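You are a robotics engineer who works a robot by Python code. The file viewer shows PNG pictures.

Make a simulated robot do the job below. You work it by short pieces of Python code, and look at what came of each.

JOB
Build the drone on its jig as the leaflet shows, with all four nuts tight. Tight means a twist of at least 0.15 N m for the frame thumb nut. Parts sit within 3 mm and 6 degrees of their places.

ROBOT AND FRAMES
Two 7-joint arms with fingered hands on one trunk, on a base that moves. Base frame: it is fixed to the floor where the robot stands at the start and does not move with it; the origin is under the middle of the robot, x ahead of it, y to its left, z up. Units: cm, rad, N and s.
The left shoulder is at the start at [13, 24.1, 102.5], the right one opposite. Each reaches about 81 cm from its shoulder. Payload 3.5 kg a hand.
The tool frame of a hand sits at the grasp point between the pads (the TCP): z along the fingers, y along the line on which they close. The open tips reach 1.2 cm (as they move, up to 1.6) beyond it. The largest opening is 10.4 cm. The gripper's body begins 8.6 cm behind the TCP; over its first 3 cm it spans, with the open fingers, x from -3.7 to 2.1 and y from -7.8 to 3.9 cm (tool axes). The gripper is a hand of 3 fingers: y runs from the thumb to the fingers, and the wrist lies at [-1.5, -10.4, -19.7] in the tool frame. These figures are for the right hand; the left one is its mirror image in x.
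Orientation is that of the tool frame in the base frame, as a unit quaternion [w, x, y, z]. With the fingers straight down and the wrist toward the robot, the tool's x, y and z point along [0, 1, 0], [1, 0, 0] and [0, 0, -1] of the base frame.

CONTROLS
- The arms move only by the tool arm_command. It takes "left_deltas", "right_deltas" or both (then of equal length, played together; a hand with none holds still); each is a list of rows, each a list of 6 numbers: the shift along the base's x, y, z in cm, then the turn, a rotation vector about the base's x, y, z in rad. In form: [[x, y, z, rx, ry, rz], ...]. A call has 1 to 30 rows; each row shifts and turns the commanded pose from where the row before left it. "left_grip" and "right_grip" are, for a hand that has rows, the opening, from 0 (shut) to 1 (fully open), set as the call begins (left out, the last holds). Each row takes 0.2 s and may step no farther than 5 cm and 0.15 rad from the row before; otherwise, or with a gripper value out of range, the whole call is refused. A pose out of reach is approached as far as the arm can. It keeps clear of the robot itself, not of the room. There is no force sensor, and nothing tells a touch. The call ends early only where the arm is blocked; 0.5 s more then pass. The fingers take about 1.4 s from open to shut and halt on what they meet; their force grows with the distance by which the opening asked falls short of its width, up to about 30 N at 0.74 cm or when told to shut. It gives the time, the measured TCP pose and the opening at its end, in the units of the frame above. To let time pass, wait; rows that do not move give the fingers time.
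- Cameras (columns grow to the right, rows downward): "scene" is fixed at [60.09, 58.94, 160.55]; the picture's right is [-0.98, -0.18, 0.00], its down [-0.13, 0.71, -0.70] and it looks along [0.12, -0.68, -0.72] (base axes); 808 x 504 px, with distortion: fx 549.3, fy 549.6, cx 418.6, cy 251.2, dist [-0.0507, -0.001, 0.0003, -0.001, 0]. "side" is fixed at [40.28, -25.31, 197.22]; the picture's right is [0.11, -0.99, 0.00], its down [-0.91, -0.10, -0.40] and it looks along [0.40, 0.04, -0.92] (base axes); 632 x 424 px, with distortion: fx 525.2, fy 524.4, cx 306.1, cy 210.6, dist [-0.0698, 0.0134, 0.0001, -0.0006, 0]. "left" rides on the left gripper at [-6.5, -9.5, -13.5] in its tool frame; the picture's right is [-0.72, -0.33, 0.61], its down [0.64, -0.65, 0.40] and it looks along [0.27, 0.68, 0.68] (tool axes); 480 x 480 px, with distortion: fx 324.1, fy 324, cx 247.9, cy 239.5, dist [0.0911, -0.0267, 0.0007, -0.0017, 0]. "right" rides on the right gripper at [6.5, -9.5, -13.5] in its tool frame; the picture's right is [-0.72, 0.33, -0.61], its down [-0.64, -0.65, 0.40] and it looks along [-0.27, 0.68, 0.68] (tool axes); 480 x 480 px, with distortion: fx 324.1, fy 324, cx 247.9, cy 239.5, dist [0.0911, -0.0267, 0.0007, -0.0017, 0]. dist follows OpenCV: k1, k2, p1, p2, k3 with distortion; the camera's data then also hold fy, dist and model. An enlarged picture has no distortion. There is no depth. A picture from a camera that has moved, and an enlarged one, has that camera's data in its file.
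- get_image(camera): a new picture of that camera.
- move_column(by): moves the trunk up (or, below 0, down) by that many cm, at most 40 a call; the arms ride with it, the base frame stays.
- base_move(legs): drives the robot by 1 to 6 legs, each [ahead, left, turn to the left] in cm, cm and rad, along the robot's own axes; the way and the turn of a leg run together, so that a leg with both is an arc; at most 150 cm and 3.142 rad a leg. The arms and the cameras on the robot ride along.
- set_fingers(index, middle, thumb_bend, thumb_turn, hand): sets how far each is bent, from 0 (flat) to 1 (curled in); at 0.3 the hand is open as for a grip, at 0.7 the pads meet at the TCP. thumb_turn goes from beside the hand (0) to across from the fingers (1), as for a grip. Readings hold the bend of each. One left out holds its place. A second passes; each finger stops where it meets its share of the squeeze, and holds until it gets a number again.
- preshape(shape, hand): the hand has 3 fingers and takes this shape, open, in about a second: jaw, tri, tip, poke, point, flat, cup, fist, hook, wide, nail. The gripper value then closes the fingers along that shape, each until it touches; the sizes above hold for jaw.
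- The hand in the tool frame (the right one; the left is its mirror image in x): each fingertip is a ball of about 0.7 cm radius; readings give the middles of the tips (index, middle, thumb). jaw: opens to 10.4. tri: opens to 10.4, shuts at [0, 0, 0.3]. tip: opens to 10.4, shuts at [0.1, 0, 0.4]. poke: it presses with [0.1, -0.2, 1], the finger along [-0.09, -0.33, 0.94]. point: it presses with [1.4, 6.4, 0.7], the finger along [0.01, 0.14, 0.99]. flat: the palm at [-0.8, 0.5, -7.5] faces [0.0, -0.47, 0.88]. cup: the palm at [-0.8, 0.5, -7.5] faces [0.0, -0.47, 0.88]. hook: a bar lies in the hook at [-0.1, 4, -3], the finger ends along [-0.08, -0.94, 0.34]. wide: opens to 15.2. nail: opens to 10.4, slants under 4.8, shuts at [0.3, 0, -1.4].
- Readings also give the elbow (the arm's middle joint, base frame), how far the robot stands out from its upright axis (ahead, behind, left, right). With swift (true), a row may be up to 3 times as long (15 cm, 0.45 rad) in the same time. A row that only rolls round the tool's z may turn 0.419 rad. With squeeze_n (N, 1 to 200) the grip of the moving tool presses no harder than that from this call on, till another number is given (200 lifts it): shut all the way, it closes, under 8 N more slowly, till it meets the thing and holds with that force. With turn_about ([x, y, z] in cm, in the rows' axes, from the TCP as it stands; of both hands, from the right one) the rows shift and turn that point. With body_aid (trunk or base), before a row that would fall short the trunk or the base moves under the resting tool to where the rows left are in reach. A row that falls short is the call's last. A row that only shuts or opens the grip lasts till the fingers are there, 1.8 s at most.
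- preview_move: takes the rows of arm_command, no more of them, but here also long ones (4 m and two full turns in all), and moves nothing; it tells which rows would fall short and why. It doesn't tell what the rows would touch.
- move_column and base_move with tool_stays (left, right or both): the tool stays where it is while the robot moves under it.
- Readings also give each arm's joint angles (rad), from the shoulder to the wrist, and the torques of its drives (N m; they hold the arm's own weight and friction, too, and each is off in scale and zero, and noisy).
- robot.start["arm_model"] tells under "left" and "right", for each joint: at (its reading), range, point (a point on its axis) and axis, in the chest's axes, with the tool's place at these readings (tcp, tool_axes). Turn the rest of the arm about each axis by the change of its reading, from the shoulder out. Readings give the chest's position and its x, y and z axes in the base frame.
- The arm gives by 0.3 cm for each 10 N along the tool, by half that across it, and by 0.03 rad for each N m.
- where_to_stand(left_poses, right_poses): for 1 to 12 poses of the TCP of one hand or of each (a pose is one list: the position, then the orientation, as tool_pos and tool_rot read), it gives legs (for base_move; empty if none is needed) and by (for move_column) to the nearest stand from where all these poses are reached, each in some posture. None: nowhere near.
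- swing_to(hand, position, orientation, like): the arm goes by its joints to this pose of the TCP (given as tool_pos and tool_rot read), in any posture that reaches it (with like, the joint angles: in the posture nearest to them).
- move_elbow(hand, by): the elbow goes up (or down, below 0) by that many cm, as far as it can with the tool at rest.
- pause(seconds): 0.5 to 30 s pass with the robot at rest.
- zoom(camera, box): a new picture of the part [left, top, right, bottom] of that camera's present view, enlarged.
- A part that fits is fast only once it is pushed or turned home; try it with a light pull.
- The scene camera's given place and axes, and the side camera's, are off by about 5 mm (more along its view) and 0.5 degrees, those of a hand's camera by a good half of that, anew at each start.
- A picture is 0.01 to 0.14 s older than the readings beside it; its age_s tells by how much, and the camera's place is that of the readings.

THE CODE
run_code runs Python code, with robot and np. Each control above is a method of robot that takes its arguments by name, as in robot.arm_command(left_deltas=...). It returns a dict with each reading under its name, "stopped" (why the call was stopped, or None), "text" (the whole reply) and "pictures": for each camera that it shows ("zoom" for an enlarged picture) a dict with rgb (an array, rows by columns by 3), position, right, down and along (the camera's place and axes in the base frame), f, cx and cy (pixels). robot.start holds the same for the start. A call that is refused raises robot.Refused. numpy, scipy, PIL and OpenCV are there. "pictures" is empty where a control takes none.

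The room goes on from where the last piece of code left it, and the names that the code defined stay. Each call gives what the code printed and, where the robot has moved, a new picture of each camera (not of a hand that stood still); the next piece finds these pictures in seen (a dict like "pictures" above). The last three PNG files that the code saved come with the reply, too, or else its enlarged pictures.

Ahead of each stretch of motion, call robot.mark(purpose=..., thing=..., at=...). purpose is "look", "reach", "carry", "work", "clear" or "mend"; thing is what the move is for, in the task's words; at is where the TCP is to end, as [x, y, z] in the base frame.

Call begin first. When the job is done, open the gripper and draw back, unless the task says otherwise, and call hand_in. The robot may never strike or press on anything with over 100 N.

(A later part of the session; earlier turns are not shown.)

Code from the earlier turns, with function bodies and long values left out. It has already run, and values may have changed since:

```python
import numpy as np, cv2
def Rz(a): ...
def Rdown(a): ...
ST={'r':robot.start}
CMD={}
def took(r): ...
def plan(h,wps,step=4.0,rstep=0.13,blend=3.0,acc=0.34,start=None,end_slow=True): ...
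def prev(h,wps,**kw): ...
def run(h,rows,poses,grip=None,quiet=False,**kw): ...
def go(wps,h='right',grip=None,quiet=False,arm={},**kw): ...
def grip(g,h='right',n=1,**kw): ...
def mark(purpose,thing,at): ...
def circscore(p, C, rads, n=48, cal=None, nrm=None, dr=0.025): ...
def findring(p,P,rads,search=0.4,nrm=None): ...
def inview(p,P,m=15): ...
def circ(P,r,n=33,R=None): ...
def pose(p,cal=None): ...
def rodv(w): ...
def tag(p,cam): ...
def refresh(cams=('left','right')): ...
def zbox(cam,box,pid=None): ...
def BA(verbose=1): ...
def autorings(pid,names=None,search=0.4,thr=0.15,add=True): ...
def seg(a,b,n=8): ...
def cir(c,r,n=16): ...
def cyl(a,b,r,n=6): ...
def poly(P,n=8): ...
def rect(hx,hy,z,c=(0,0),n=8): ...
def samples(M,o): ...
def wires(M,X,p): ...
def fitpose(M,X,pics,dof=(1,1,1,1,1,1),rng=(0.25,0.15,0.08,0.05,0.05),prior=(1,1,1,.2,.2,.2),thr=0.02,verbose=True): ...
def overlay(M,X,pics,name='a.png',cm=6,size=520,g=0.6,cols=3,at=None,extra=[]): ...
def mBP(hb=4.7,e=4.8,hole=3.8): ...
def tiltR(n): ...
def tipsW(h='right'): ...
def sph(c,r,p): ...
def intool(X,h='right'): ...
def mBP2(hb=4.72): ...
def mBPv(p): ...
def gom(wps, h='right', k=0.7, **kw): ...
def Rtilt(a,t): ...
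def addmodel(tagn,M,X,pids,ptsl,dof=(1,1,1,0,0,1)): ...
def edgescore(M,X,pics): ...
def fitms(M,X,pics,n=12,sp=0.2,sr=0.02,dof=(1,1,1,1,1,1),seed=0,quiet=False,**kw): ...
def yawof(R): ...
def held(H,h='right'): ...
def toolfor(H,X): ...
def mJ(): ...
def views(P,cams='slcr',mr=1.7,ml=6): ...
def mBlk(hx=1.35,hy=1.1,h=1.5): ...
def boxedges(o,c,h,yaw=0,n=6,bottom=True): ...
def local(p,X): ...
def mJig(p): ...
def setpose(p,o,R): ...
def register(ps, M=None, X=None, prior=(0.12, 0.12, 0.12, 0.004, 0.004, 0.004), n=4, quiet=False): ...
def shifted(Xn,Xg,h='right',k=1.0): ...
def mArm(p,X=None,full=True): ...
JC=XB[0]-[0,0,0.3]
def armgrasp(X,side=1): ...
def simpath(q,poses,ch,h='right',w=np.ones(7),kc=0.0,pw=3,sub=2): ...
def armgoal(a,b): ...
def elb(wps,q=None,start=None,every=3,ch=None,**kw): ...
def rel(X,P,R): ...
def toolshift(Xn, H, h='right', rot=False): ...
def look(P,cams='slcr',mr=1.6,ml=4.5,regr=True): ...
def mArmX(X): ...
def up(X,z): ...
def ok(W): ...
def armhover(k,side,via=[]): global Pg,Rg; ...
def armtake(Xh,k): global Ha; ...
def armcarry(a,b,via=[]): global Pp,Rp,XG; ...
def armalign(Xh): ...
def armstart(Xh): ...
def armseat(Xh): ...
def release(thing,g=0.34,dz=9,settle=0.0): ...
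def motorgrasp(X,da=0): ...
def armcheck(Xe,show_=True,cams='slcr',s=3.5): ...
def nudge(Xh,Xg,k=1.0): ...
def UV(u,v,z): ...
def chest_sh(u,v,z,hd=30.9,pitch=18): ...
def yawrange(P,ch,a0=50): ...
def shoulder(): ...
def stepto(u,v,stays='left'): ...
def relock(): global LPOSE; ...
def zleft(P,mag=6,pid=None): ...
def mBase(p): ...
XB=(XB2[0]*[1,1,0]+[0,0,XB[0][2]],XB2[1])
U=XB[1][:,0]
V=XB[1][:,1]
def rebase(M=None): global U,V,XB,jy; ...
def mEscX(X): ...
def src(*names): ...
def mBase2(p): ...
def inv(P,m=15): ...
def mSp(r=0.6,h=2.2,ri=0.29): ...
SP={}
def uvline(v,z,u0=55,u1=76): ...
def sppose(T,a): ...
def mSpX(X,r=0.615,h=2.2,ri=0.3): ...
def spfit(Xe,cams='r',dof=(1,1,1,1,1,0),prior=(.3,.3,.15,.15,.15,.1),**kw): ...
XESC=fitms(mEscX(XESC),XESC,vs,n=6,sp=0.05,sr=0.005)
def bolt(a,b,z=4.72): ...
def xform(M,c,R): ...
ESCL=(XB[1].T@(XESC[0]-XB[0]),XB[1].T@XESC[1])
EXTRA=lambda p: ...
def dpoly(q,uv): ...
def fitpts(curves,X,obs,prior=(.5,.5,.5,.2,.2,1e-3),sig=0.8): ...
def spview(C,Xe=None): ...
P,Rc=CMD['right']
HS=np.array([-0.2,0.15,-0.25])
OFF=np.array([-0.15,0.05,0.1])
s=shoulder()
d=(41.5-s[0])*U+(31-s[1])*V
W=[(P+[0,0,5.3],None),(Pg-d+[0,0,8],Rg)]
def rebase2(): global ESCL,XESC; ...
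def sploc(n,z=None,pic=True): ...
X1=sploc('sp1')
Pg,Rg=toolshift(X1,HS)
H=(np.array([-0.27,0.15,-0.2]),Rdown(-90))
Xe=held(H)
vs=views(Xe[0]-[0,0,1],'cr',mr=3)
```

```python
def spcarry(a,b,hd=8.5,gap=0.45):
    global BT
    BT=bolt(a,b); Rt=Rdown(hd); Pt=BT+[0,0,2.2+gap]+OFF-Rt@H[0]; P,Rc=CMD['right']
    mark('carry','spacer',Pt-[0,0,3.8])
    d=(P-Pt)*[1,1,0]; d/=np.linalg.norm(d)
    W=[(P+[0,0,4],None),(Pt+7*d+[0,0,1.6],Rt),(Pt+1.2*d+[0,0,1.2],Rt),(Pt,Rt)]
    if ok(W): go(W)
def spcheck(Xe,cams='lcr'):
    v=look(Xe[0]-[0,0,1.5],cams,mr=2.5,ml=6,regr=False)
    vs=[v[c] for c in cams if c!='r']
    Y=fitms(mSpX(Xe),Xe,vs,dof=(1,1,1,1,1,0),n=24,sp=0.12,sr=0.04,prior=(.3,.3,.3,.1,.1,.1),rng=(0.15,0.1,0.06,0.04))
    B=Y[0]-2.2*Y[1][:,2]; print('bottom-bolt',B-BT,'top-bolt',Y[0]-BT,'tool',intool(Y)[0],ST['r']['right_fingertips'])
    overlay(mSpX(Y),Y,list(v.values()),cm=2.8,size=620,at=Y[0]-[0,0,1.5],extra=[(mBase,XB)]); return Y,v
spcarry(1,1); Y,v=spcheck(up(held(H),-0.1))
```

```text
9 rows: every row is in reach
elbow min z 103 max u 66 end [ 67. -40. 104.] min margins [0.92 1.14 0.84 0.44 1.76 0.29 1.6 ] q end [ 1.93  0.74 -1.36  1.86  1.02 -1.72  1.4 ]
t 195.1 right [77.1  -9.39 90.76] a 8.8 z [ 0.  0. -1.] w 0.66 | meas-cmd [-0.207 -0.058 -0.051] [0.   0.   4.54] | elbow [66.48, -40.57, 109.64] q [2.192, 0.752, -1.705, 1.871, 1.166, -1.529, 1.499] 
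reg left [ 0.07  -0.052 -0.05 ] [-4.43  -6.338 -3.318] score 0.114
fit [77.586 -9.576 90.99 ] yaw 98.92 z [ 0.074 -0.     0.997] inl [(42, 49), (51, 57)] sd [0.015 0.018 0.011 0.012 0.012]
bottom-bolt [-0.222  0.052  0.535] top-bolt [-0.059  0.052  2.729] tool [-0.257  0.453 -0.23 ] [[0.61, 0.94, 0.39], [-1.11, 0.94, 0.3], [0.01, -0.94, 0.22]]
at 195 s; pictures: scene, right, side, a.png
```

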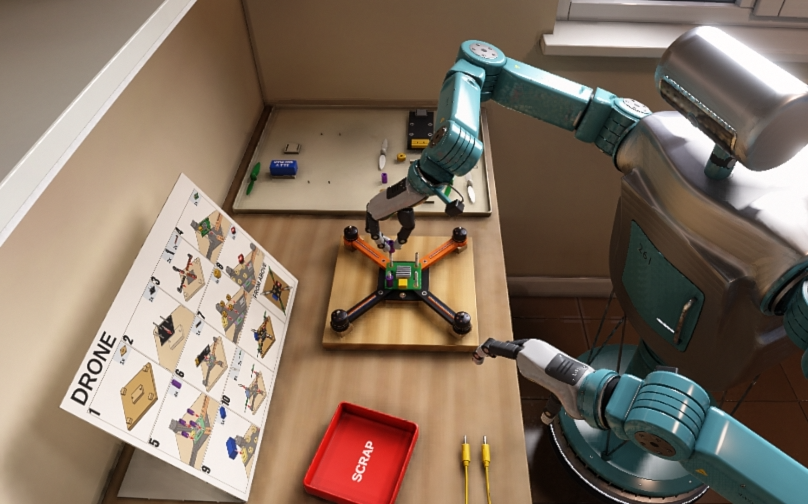

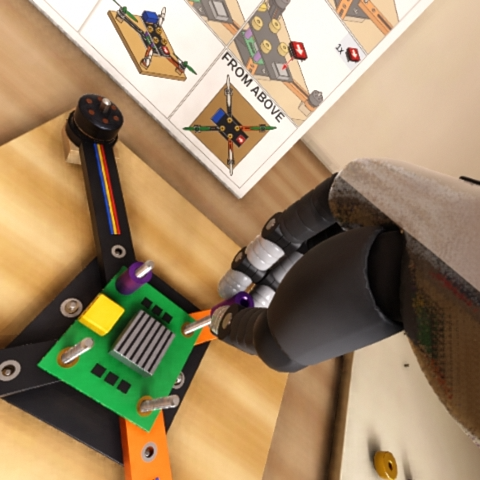

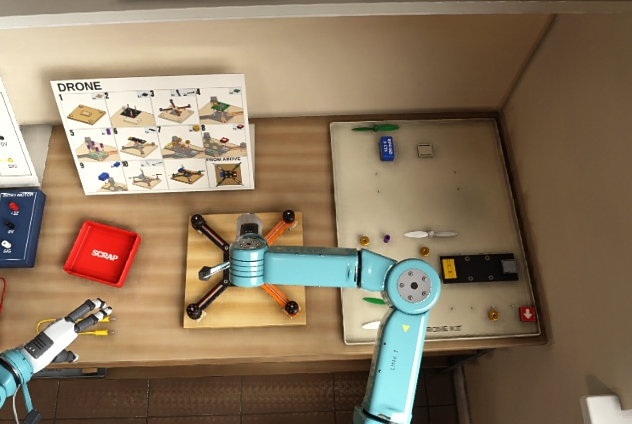

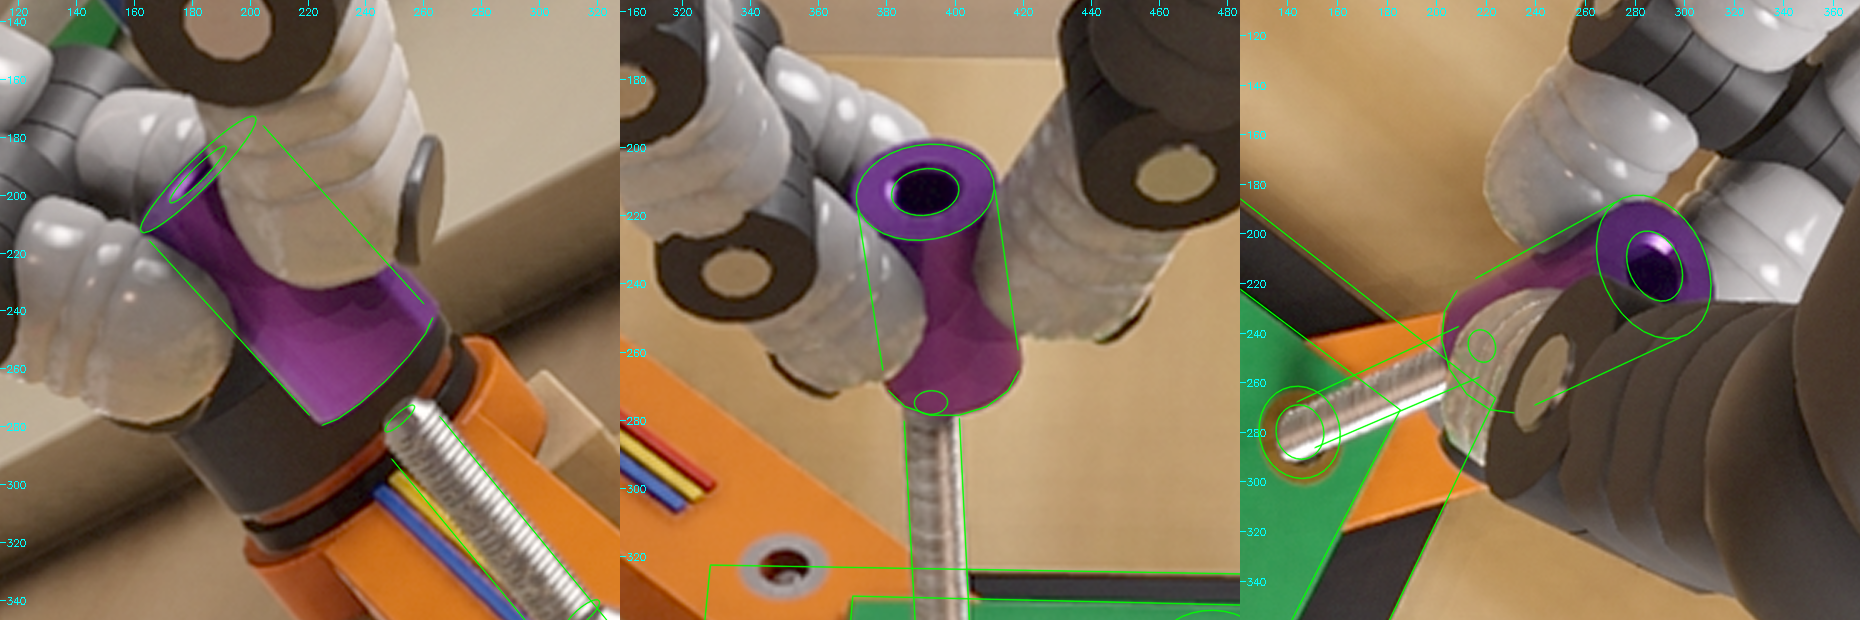

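```python
def spalign(Y,gap=0.15):
    global H
    H=intool(Y); P,Rc=CMD['right']; B=Y[0]-2.2*Y[1][:,2]; go([(P+BT+[0,0,gap]-B,None)],step=1.5)
spalign(Y); Y,v=spcheck(held(H))
```

```text
t 195.8 right [77.4  -9.46 90.4 ] a 8.8 z [ 0.  0. -1.] w 0.6 | meas-cmd [-0.129 -0.076 -0.026] [0.   0.   4.54] | elbow [66.54, -40.54, 109.45] q [2.185, 0.756, -1.707, 1.871, 1.157, -1.522, 1.499] 
reg left [ 0.034 -0.036 -0.026] [-2.283 -3.821 -1.502] score 0.113
fit [77.668 -9.711 90.646] yaw 98.97 z [0.041 0.002 0.999] inl [(44, 48), (52, 60)] sd [0.015 0.019 0.011 0.012 0.012]
bottom-bolt [-0.068 -0.089  0.187] top-bolt [ 0.023 -0.084  2.386] tool [-0.289  0.227 -0.246] [[0.61, 0.94, 0.39], [-1.1, 0.83, 0.42], [0.05, -1.05, 0.3]]
at 196 s; pictures: scene, right, side, a.png
```

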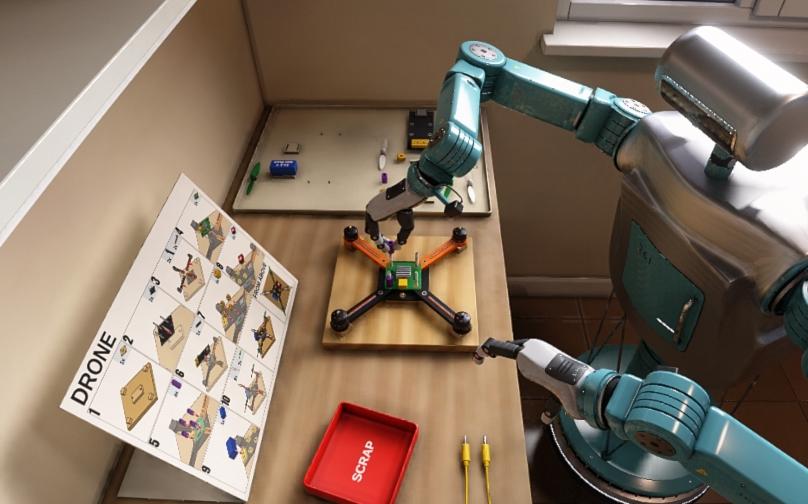

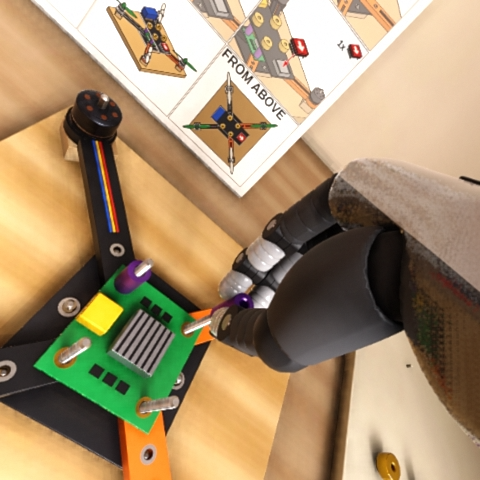

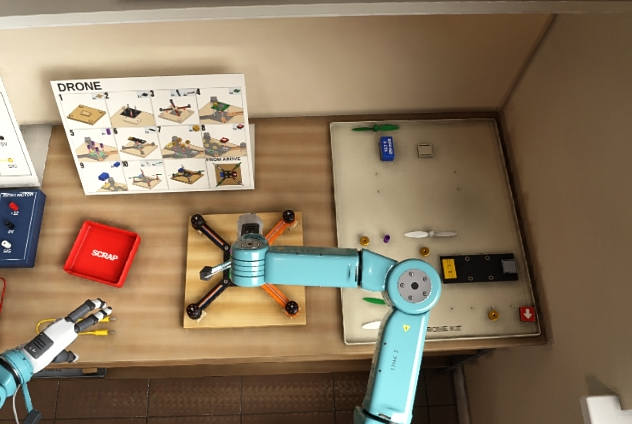

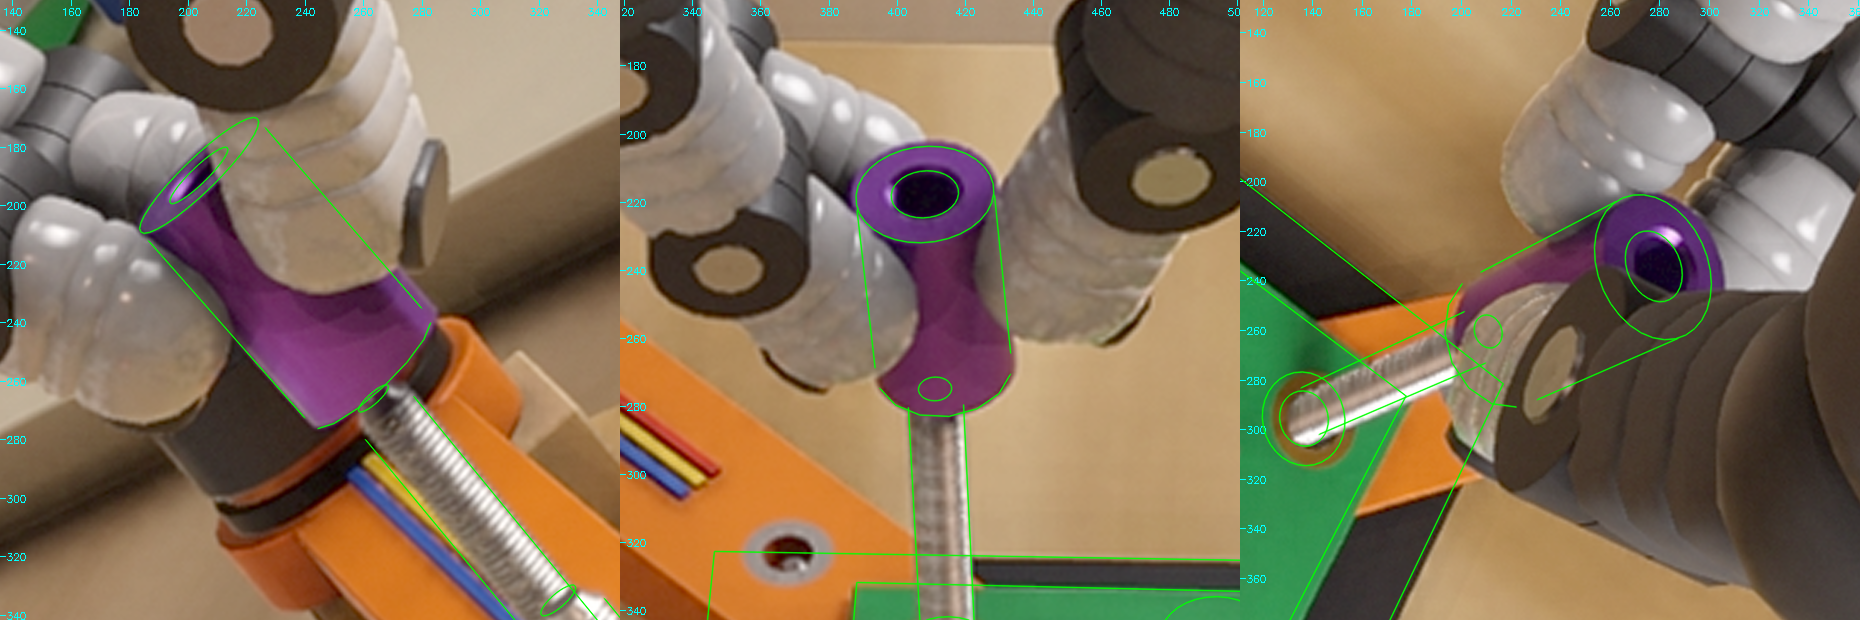

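```python
def spinsert(Y,k=0.7):
    global H
    H=intool(Y); P,Rc=CMD['right']; B=Y[0]-2.2*Y[1][:,2]; d=(BT-B)*[k,k,0]
    go([(P+d+[0,0,-0.05],None),(P+d+[0,0,-(B-BT)[2]-0.7],None)],step=0.7,blend=0.05)
    Y,v=spcheck(held(H)); B=Y[0]-2.2*Y[1][:,2]
    if (B-BT)[2]<-0.45 and np.linalg.norm((B-BT)[:2])<0.2:
        P,Rc=CMD['right']; go([(P+[0,0,XESC[0][2]+0.25-B[2]],None)],step=1.5); Y,v=spcheck(held(H)); return True
    return False
print(spinsert(Y))
```

```text
t 196.9 right [77.36 -9.38 89.69] a 8.8 z [ 0.  0. -1.] w 0.63 | meas-cmd [-0.217 -0.058  0.152] [0.   0.   4.54] | elbow [66.26, -40.45, 109.18] q [2.168, 0.757, -1.714, 1.874, 1.14, -1.511, 1.506] 
reg left [ 0.043 -0.042 -0.027] [-2.605 -3.415 -0.781] score 0.113
fit [77.795 -9.672 89.846] yaw 98.97 z [ 0.045 -0.023  0.999] inl [(40, 49), (44, 57)] sd [0.016 0.019 0.012 0.013 0.013]
bottom-bolt [ 0.051  0.006 -0.612] top-bolt [ 0.149 -0.045  1.585] tool [-0.355  0.385 -0.156] [[0.64, 0.78, 0.32], [-1.1, 0.83, 0.42], [0.05, -1.05, 0.3]]
t 198.1 right [77.64 -9.28 86.83] a 8.8 z [ 0.  0. -1.] w 0.63 | meas-cmd [0.063 0.042 0.068] [0.   0.   4.54] | elbow [66.65, -40.42, 107.75] q [2.112, 0.757, -1.733, 1.885, 1.082, -1.482, 1.541] 
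reg left [-0.05  -0.015  0.015] [ 2.546 -5.937 -4.006] score 0.126
fit [77.841 -9.558 87.081] yaw 99.01 z [ 0.024 -0.03   0.999] inl [(37, 48), (44, 57)] sd [0.016 0.019 0.014 0.013 0.013]
bottom-bolt [ 0.144  0.134 -3.378] top-bolt [ 0.196  0.069 -1.179] tool [-0.306  0.157 -0.251] [[0.64, 0.78, 0.32], [-1.1, 0.83, 0.42], [0.05, -1.05, 0.3]]
True
at 198 s; pictures: scene, right, side, a.png
```

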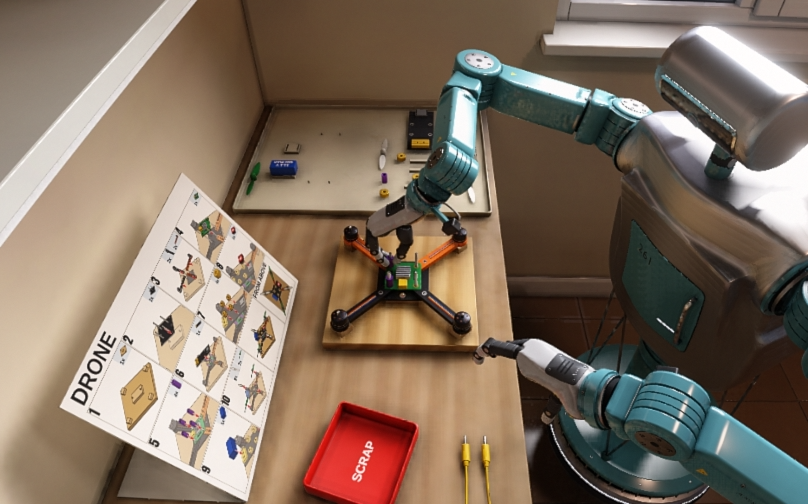

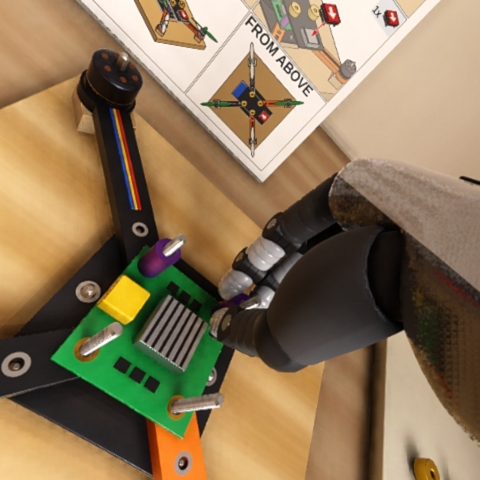

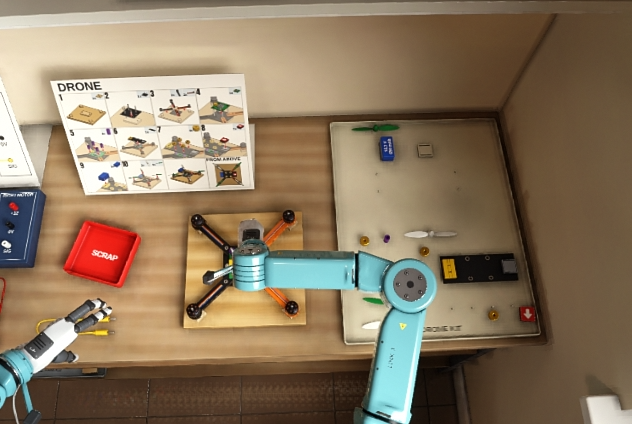

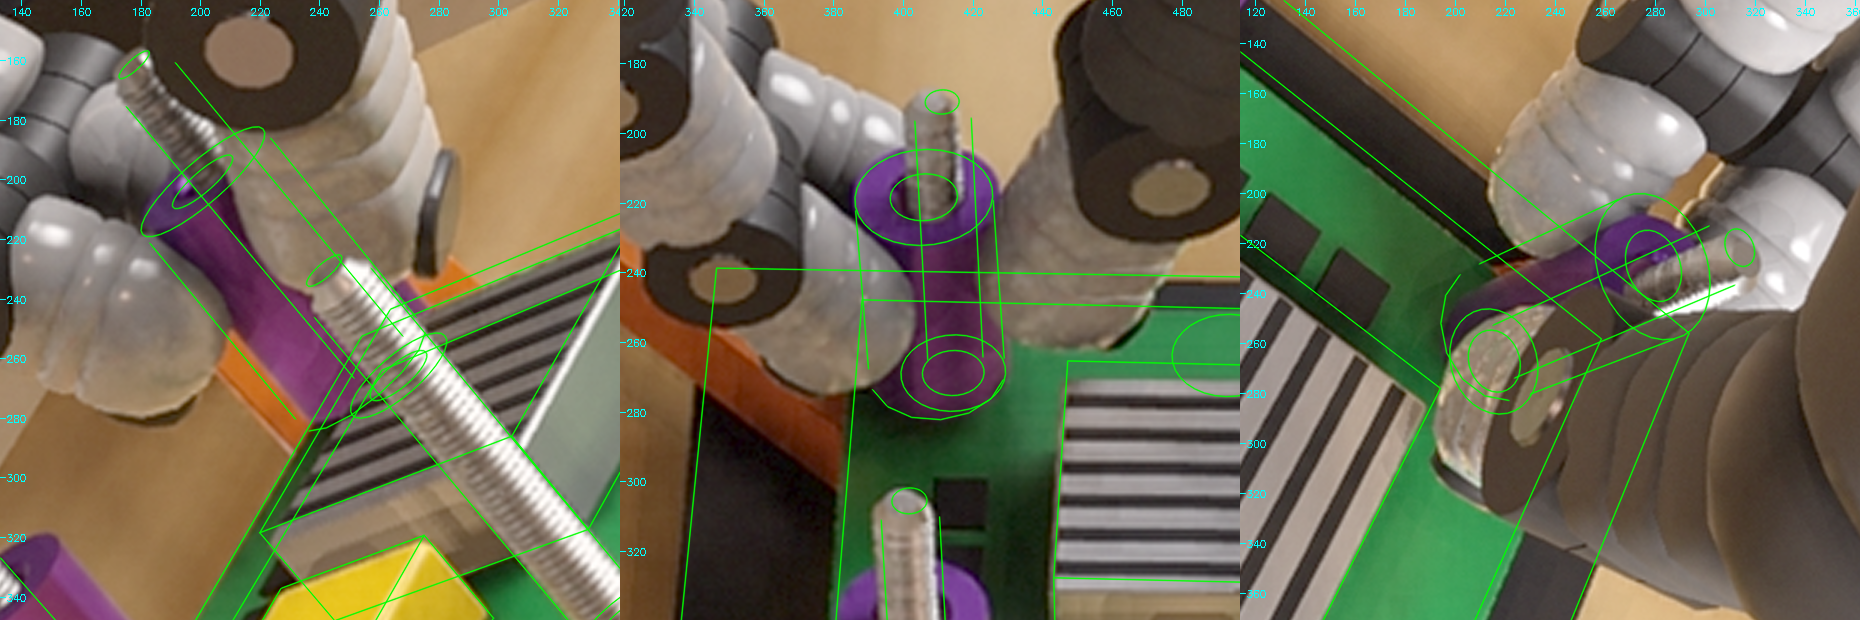

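```python
def tospacer(n):
    P,Rc=CMD['right']; mark('clear','spacer',P+[0,0,5]); grip(0.23)
    Pg,Rg=sppose(SP[n]+OFF,8.5); mark('reach','spacer',Pg); d=(Pg-P)*[1,1,0]; d/=np.linalg.norm(d)
    W=[(P+[0,0,4.6],None),(P+8*d+[0,0,4.6],Rg),(Pg-1.5*d+[0,0,4],Rg),(Pg+[0,0,1.9],Rg)]
    if ok(W): go(W,blend=2.0)
    rebase2(); return sploc(n)
X1=tospacer('sp2')
```

```text
t 199.4 right [77.65 -9.27 86.83] a 8.8 z [ 0.  0. -1.] w 2.43 | meas-cmd [0.073 0.052 0.068] [0.   0.   4.54] | elbow [66.65, -40.42, 107.75] q [2.112, 0.757, -1.733, 1.885, 1.082, -1.48, 1.541] 
  tips [[0.64, 1.76, 0.49], [-1.19, 1.91, 0.43], [0.09, -1.95, 0.29]] [0.62, 0.61, 0.61, 1.0]
11 rows: every row is in reach
elbow min z 103 max u 70 end [ 52. -62. 103.] min margins [0.85 0.89 0.88 0.26 1.73 0.4  1.49] q end [ 1.7   1.68 -1.35  2.25  1.06 -1.24  1.06]
t 202.1 right [ 77.08 -35.57  84.15] a 8.9 z [ 0.  0. -1.] w 2.45 | meas-cmd [-0.13   0.035 -0.108] [0.   0.   7.36] | elbow [52.44, -62.26, 101.96] q [2.068, 1.679, -1.691, 2.26, 1.051, -1.272, 1.033] 
fit [74.953 -7.59  83.541] yaw -80.90 z [0. 0. 1.] inl [(276, 339), (254, 318)] sd [0.004 0.004 0.001]
reg left [-0.002 -0.227 -0.034] [-2.908 -6.222 -4.549] score 0.135
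fit [ 77.432 -35.768  82.608] yaw 0.00 z [0. 0. 1.] inl [(54, 62)] sd [0.01  0.008]
in tool [-0.25   0.317  1.542] off [-0.106  0.063  0.1  ]
at 202 s; pictures: scene, right, side, a.png
```

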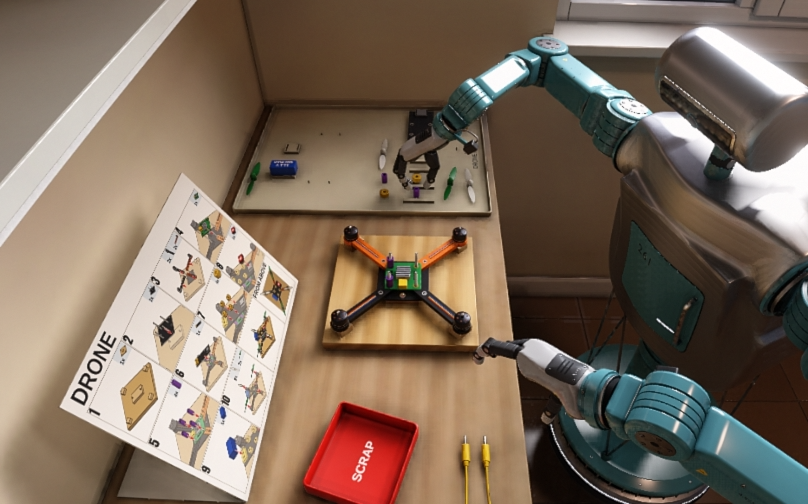

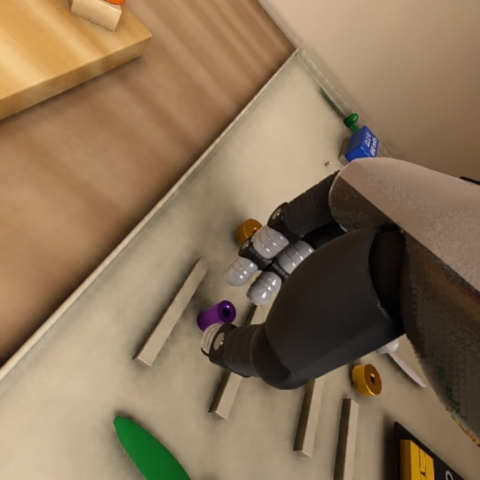

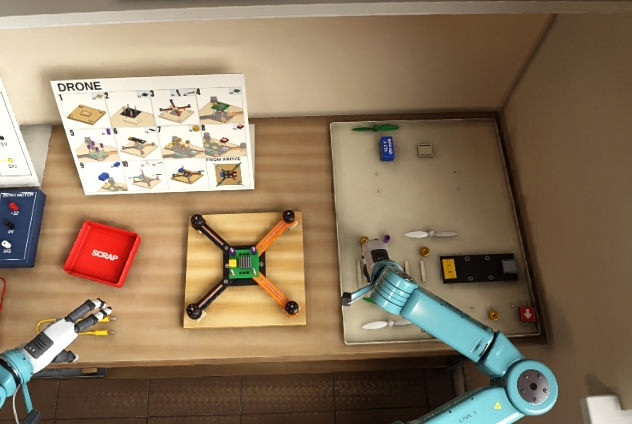

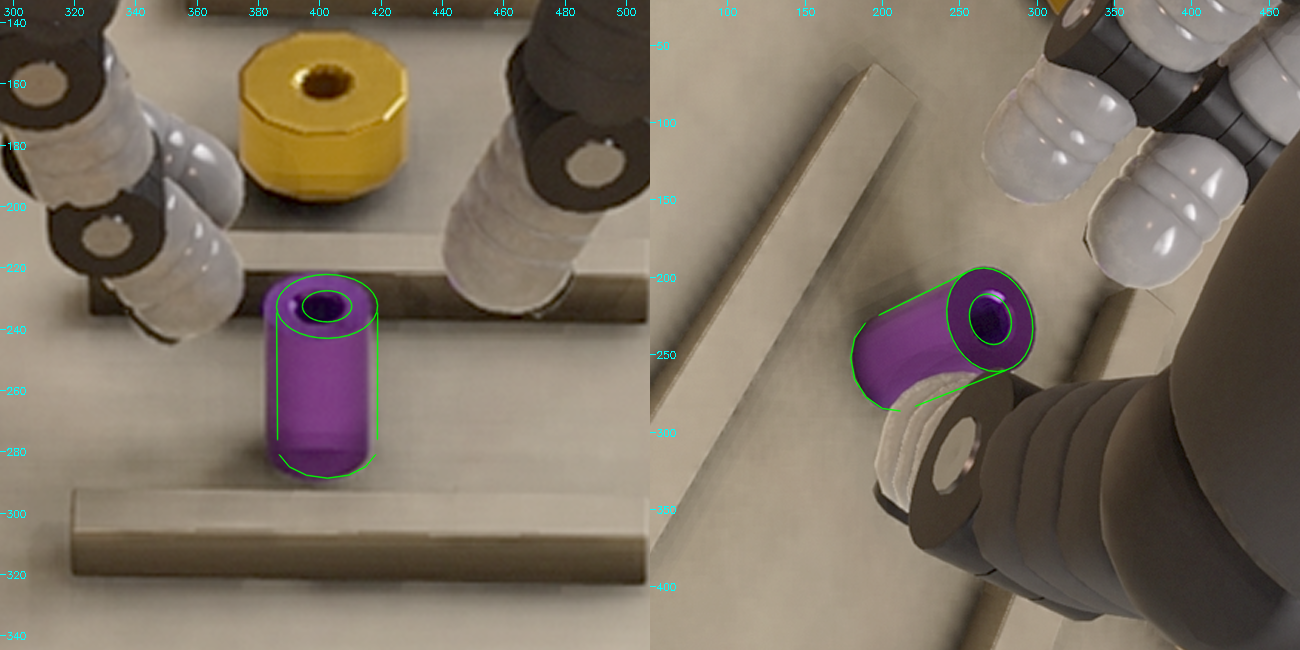

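```python
U0,V0=Rz(-81.5)[:,0],Rz(-81.5)[:,1]; U,V=U0,V0
_rb2=rebase2
def rebase2():
    global U,V
    _rb2(); U,V=U0,V0
HS=np.array([-0.22,0.22,-0.25])
def spgrip(X1):
    global H
    Pg,Rg=toolshift(X1,HS); go([(Pg,None)],step=2); r=grip(0.045,squeeze_n=12)
    H=(np.array([-0.3,0.15,-0.22]),Rdown(-90))
    refresh(); Xe=held(H); vs=views(Xe[0]-[0,0,1],'cr',mr=3); overlay(mSpX(Xe),Xe,vs,name='b.png',cm=3.5,size=500,at=Xe[0]-[0,0,0.5])
    t=np.array(r['right_fingertips']); return abs(t[0,1]-t[1,1])<0.3 and r['right_width']>0.3
if spgrip(X1):
    spcarry(1,-1); Y,v=spcheck(up(held(H),-0.1))
```

```text
t 203.0 right [ 77.17 -35.66  82.34] a 8.8 z [ 0.  0. -1.] w 2.45 | meas-cmd [-0.141 -0.041 -0.126] [0.   0.   4.54] | elbow [52.23, -62.41, 102.12] q [2.03, 1.679, -1.723, 2.255, 1.002, -1.222, 1.058] 
t 204.5 right [ 77.18 -35.66  82.36] a 8.8 z [ 0.  0. -1.] w 0.9 | meas-cmd [-0.131 -0.041 -0.106] [0.   0.   4.54] | elbow [52.23, -62.41, 102.12] q [2.03, 1.679, -1.723, 2.255, 1.002, -1.222, 1.059] 
  tips [[0.52, 0.75, 0.16], [-1.2, 0.86, 0.33], [0.07, -0.9, 0.22]] [0.7, 0.69, 0.67, 1.0]
10 rows: every row is in reach
elbow min z 102 max u 69 end [ 67. -40. 103.] min margins [0.96 0.89 0.92 0.24 1.74 0.15 1.48] q end [ 1.87  0.74 -1.27  2.04  1.02 -1.86  1.52]
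t 207.0 right [72.73 -9.91 90.81] a 8.8 z [ 0.  0. -1.] w 0.35 | meas-cmd [0.102 0.093 0.019] [0.   0.   4.54] | elbow [66.32, -40.36, 107.95] q [2.091, 0.764, -1.564, 2.035, 1.131, -1.681, 1.602] 
reg left [-0.048  0.001 -0.01 ] [ 0.668  1.11  -1.325] score 0.106
fit [ 73.217 -10.228  90.751] yaw 98.84 z [ 0.056 -0.02   0.998] inl [(31, 40), (32, 37)] sd [0.019 0.024 0.013 0.018 0.016]
bottom-bolt [0.123 0.145 0.294] top-bolt [0.246 0.1   2.49 ] tool [-0.389  0.433  0.059] [[0.55, 0.85, 0.37], [-1.17, 0.78, 0.45], [0.1, -0.99, 0.3]]
at 207 s; pictures: scene, right, side, b.png, a.png
```

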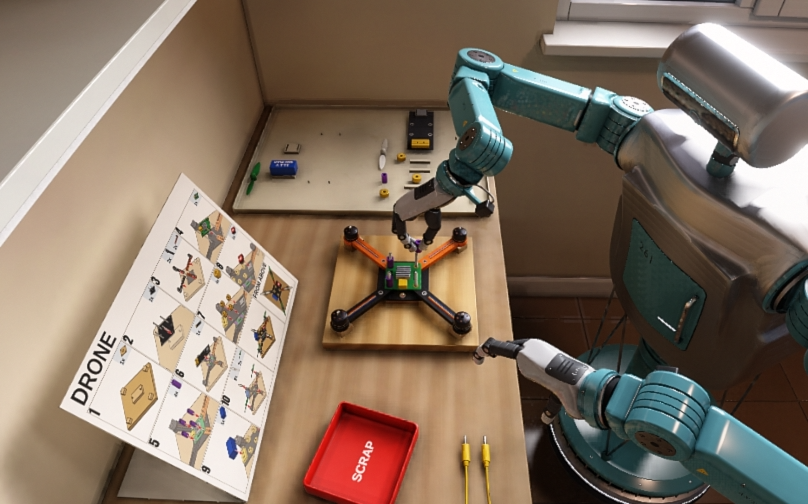

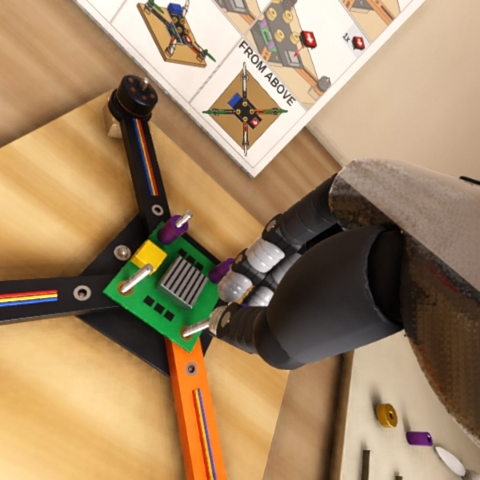

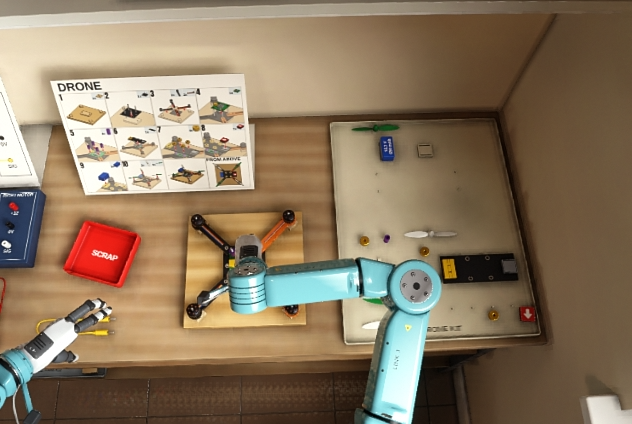

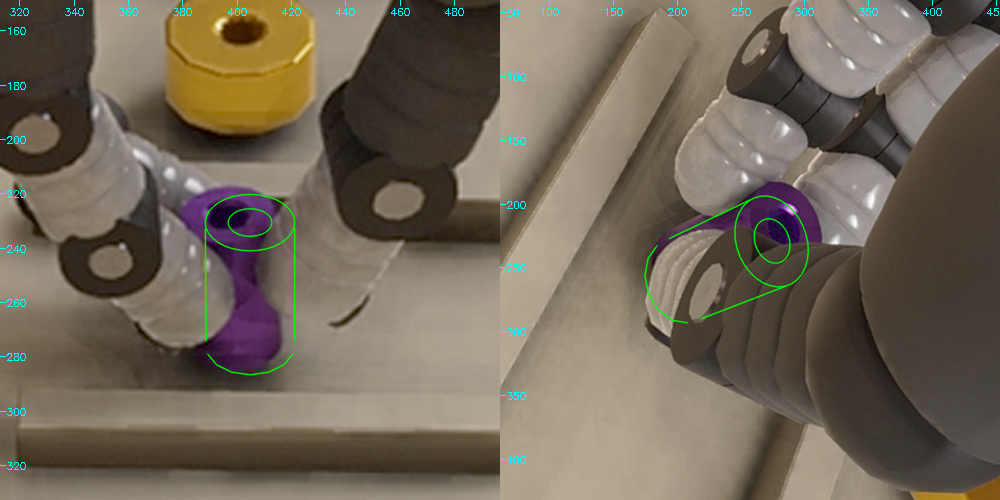

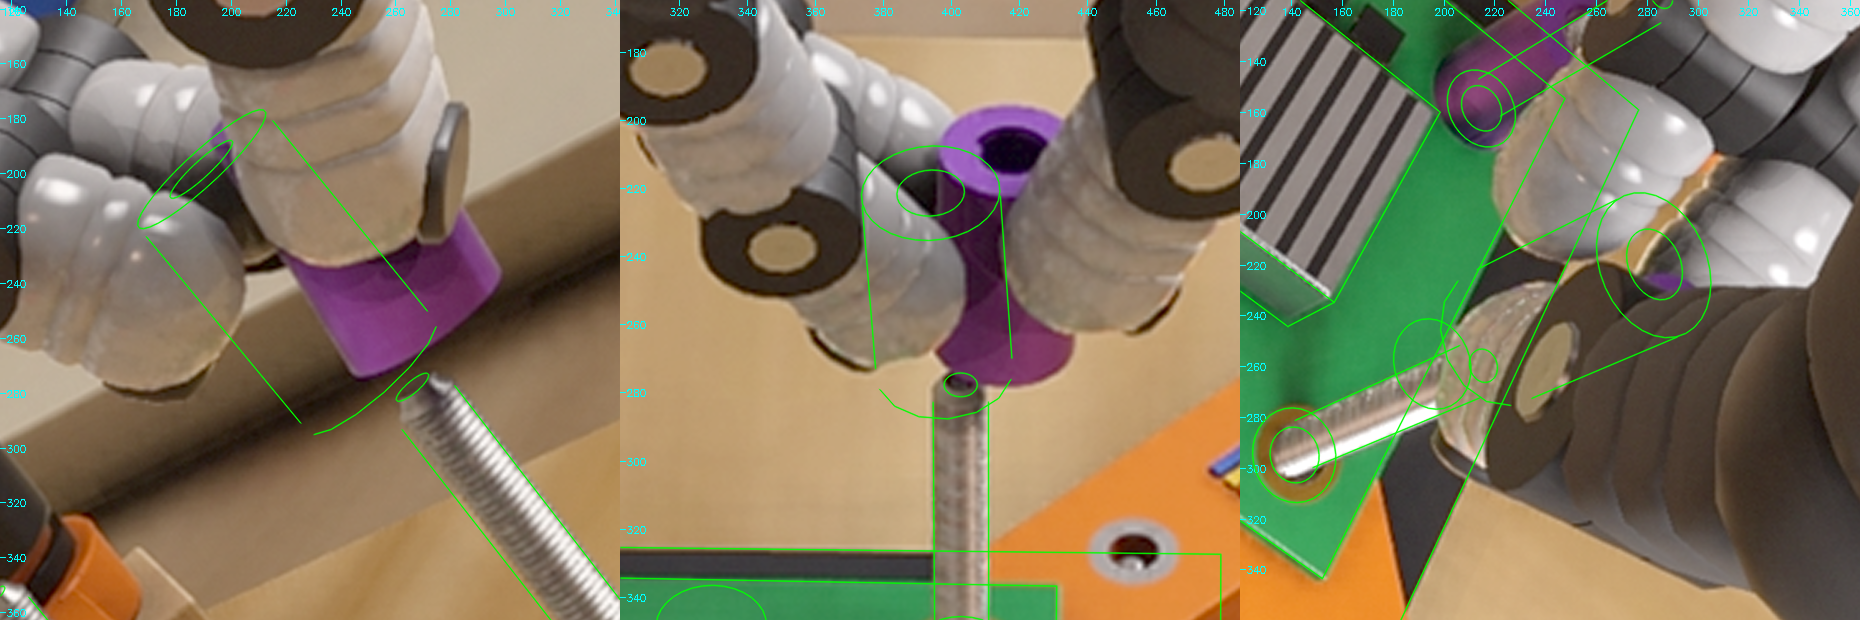

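```python
def spfit2(Xe,v,sp=0.12):
    vs=[v[c] for c in 'lc']
    Y=fitms(mSpX(Xe),Xe,vs,dof=(1,1,1,1,1,0),n=24,sp=sp,sr=0.04,prior=(.3,.3,.3,.1,.1,.1),rng=(0.15,0.1,0.06,0.04))
    B=Y[0]-2.2*Y[1][:,2]; print('bottom-bolt',B-BT,'top-bolt',Y[0]-BT,'tool',intool(Y)[0])
    overlay(mSpX(Y),Y,list(v.values()),cm=2.8,size=620,at=Y[0]-[0,0,1.5],extra=[(mBase,XB)]); return Y
Y=spfit2(held((np.array([-0.85,-0.2,-0.1]),Rdown(-90))),v)
```

```text
fit [ 72.624 -10.757  90.84 ] yaw 98.95 z [-0.003 -0.117  0.993] inl [(43, 51), (42, 50)] sd [0.016 0.018 0.012 0.014 0.013]
bottom-bolt [-0.34  -0.173  0.394] top-bolt [-0.347 -0.429  2.579] tool [-0.821 -0.234 -0.03 ]
at 207 s; pictures: a.png
```

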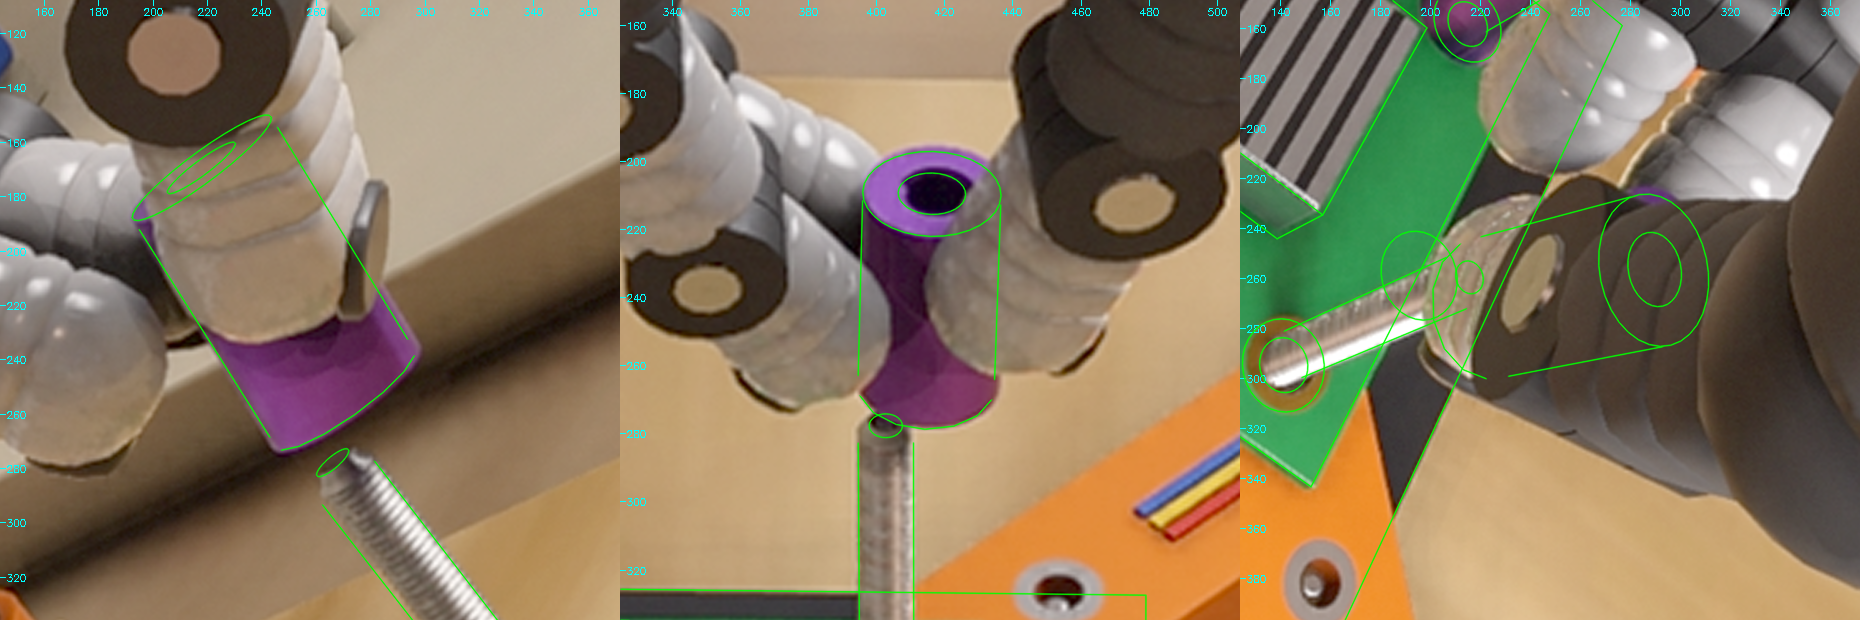

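```python
H=intool(Y); P,Rc=CMD['right']; B=Y[0]-2.2*Y[1][:,2]
go([(P+BT+[0.01,-0.01,0.14]-B,None)],step=1.5,arm=dict(squeeze_n=3.5)); Y,v=spcheck(held(H))
```

```text
t 207.7 right [ 72.9  -10.05  90.55] a 8.8 z [ 0.  0. -1.] w 0.35 | meas-cmd [-0.078 -0.209  0.013] [0.   0.   4.54] | elbow [66.69, -40.66, 108.03] q [2.084, 0.766, -1.567, 2.026, 1.122, -1.672, 1.595] 
reg left [-0.037  0.018 -0.005] [ 0.016  0.773 -1.026] score 0.105
fit [ 72.944 -10.677  90.556] yaw 98.77 z [ 0.025 -0.143  0.989] inl [(42, 48), (36, 49)] sd [0.017 0.019 0.012 0.014 0.014]
bottom-bolt [-0.083 -0.034  0.118] top-bolt [-0.027 -0.349  2.295] tool [-0.626 -0.052 -0.006] [[0.55, 0.85, 0.37], [-1.05, 0.72, 0.53], [0.1, -0.99, 0.3]]
at 208 s; pictures: scene, right, side, a.png
```

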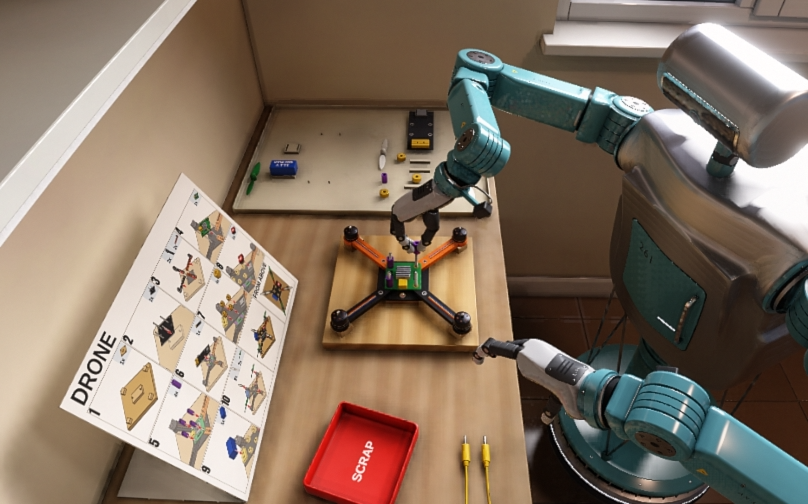

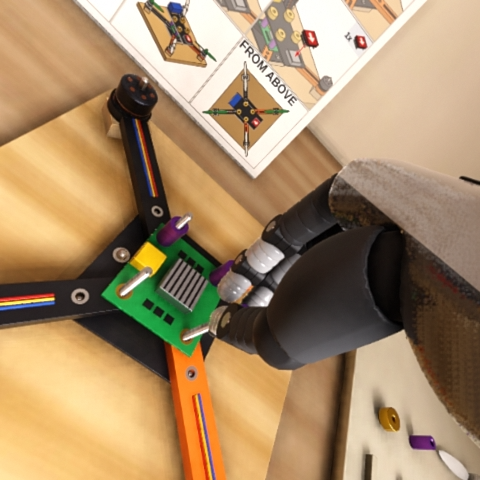

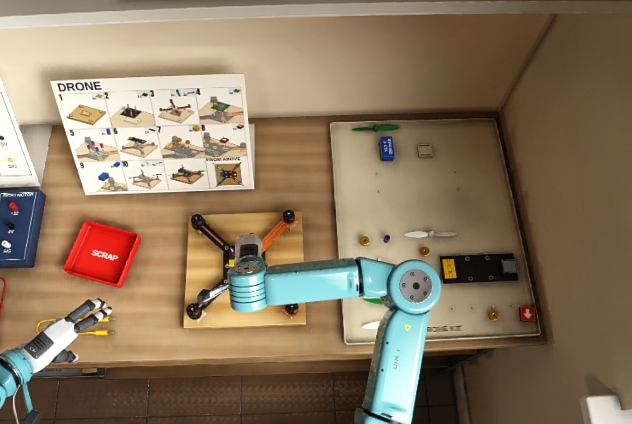

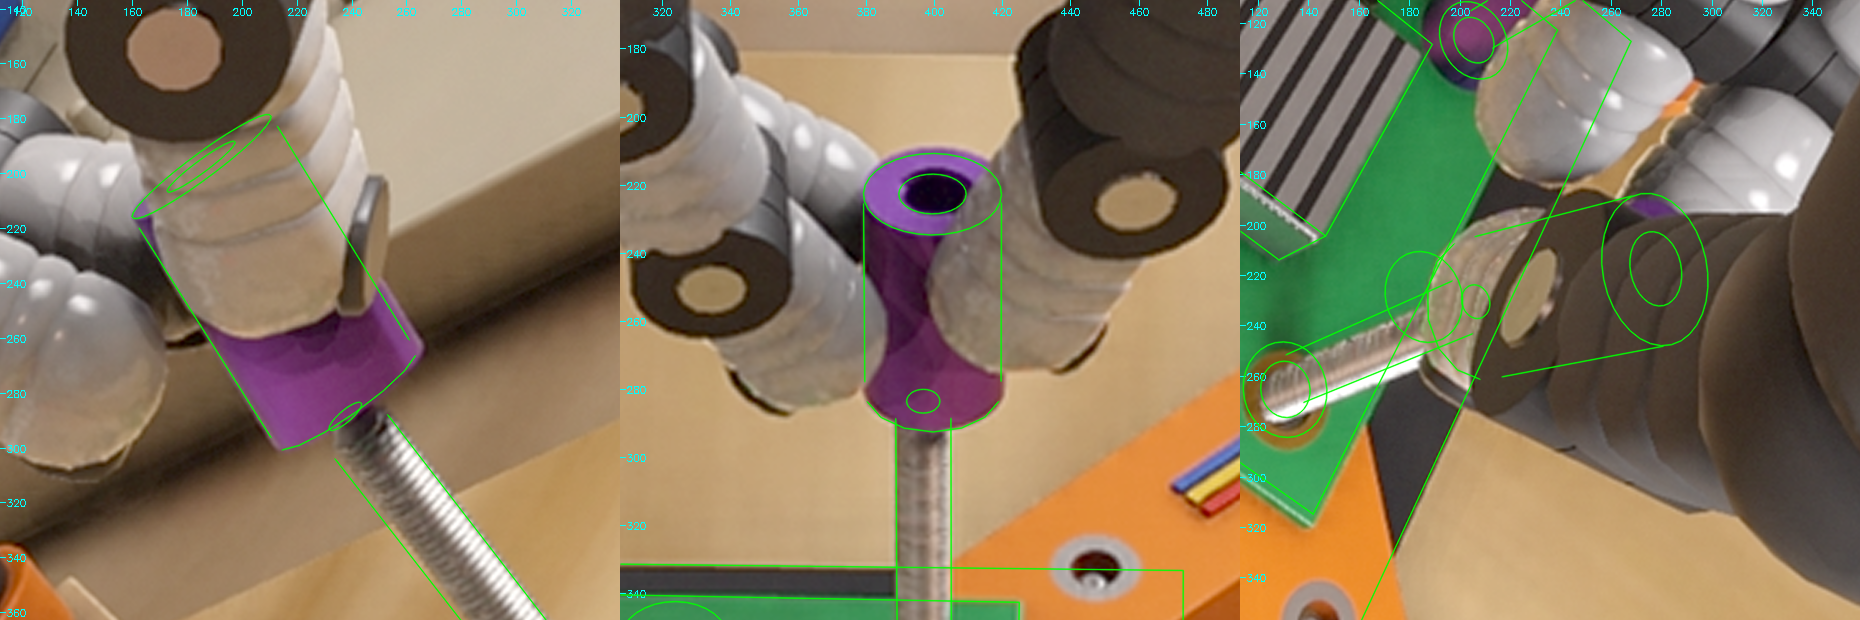

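```python
H=intool(Y); P,Rc=CMD['right']
go([(P+[0.07,0.03,-0.05],None),(P+[0.07,0.06,-0.5],None),(P+[0.05,0.22,-1.1],None)],step=0.7,blend=0.05)
Xe=held(H); Y,v=spcheck((Xe[0],Rz(98)))
```

```text
t 208.7 right [73.09 -9.72 89.46] a 8.8 z [ 0.  0. -1.] w 0.36 | meas-cmd [ 0.062 -0.099  0.023] [0.   0.   4.54] | elbow [66.49, -40.49, 107.34] q [2.061, 0.761, -1.576, 2.03, 1.098, -1.66, 1.609] 
reg left [-0.023  0.005 -0.011] [ 0.203 -0.009 -0.335] score 0.110
fit [ 72.959 -10.497  89.494] yaw 98.02 z [ 0.008 -0.072  0.997] inl [(45, 53), (45, 51)] sd [0.016 0.018 0.012 0.013 0.013]
bottom-bolt [-0.03  -0.01  -0.961] top-bolt [-0.012 -0.169  1.233] tool [-0.748 -0.248 -0.034] [[0.56, 0.96, 0.4], [-1.05, 0.72, 0.53], [-0.05, -1.12, 0.31]]
at 209 s; pictures: scene, right, side, a.png
```

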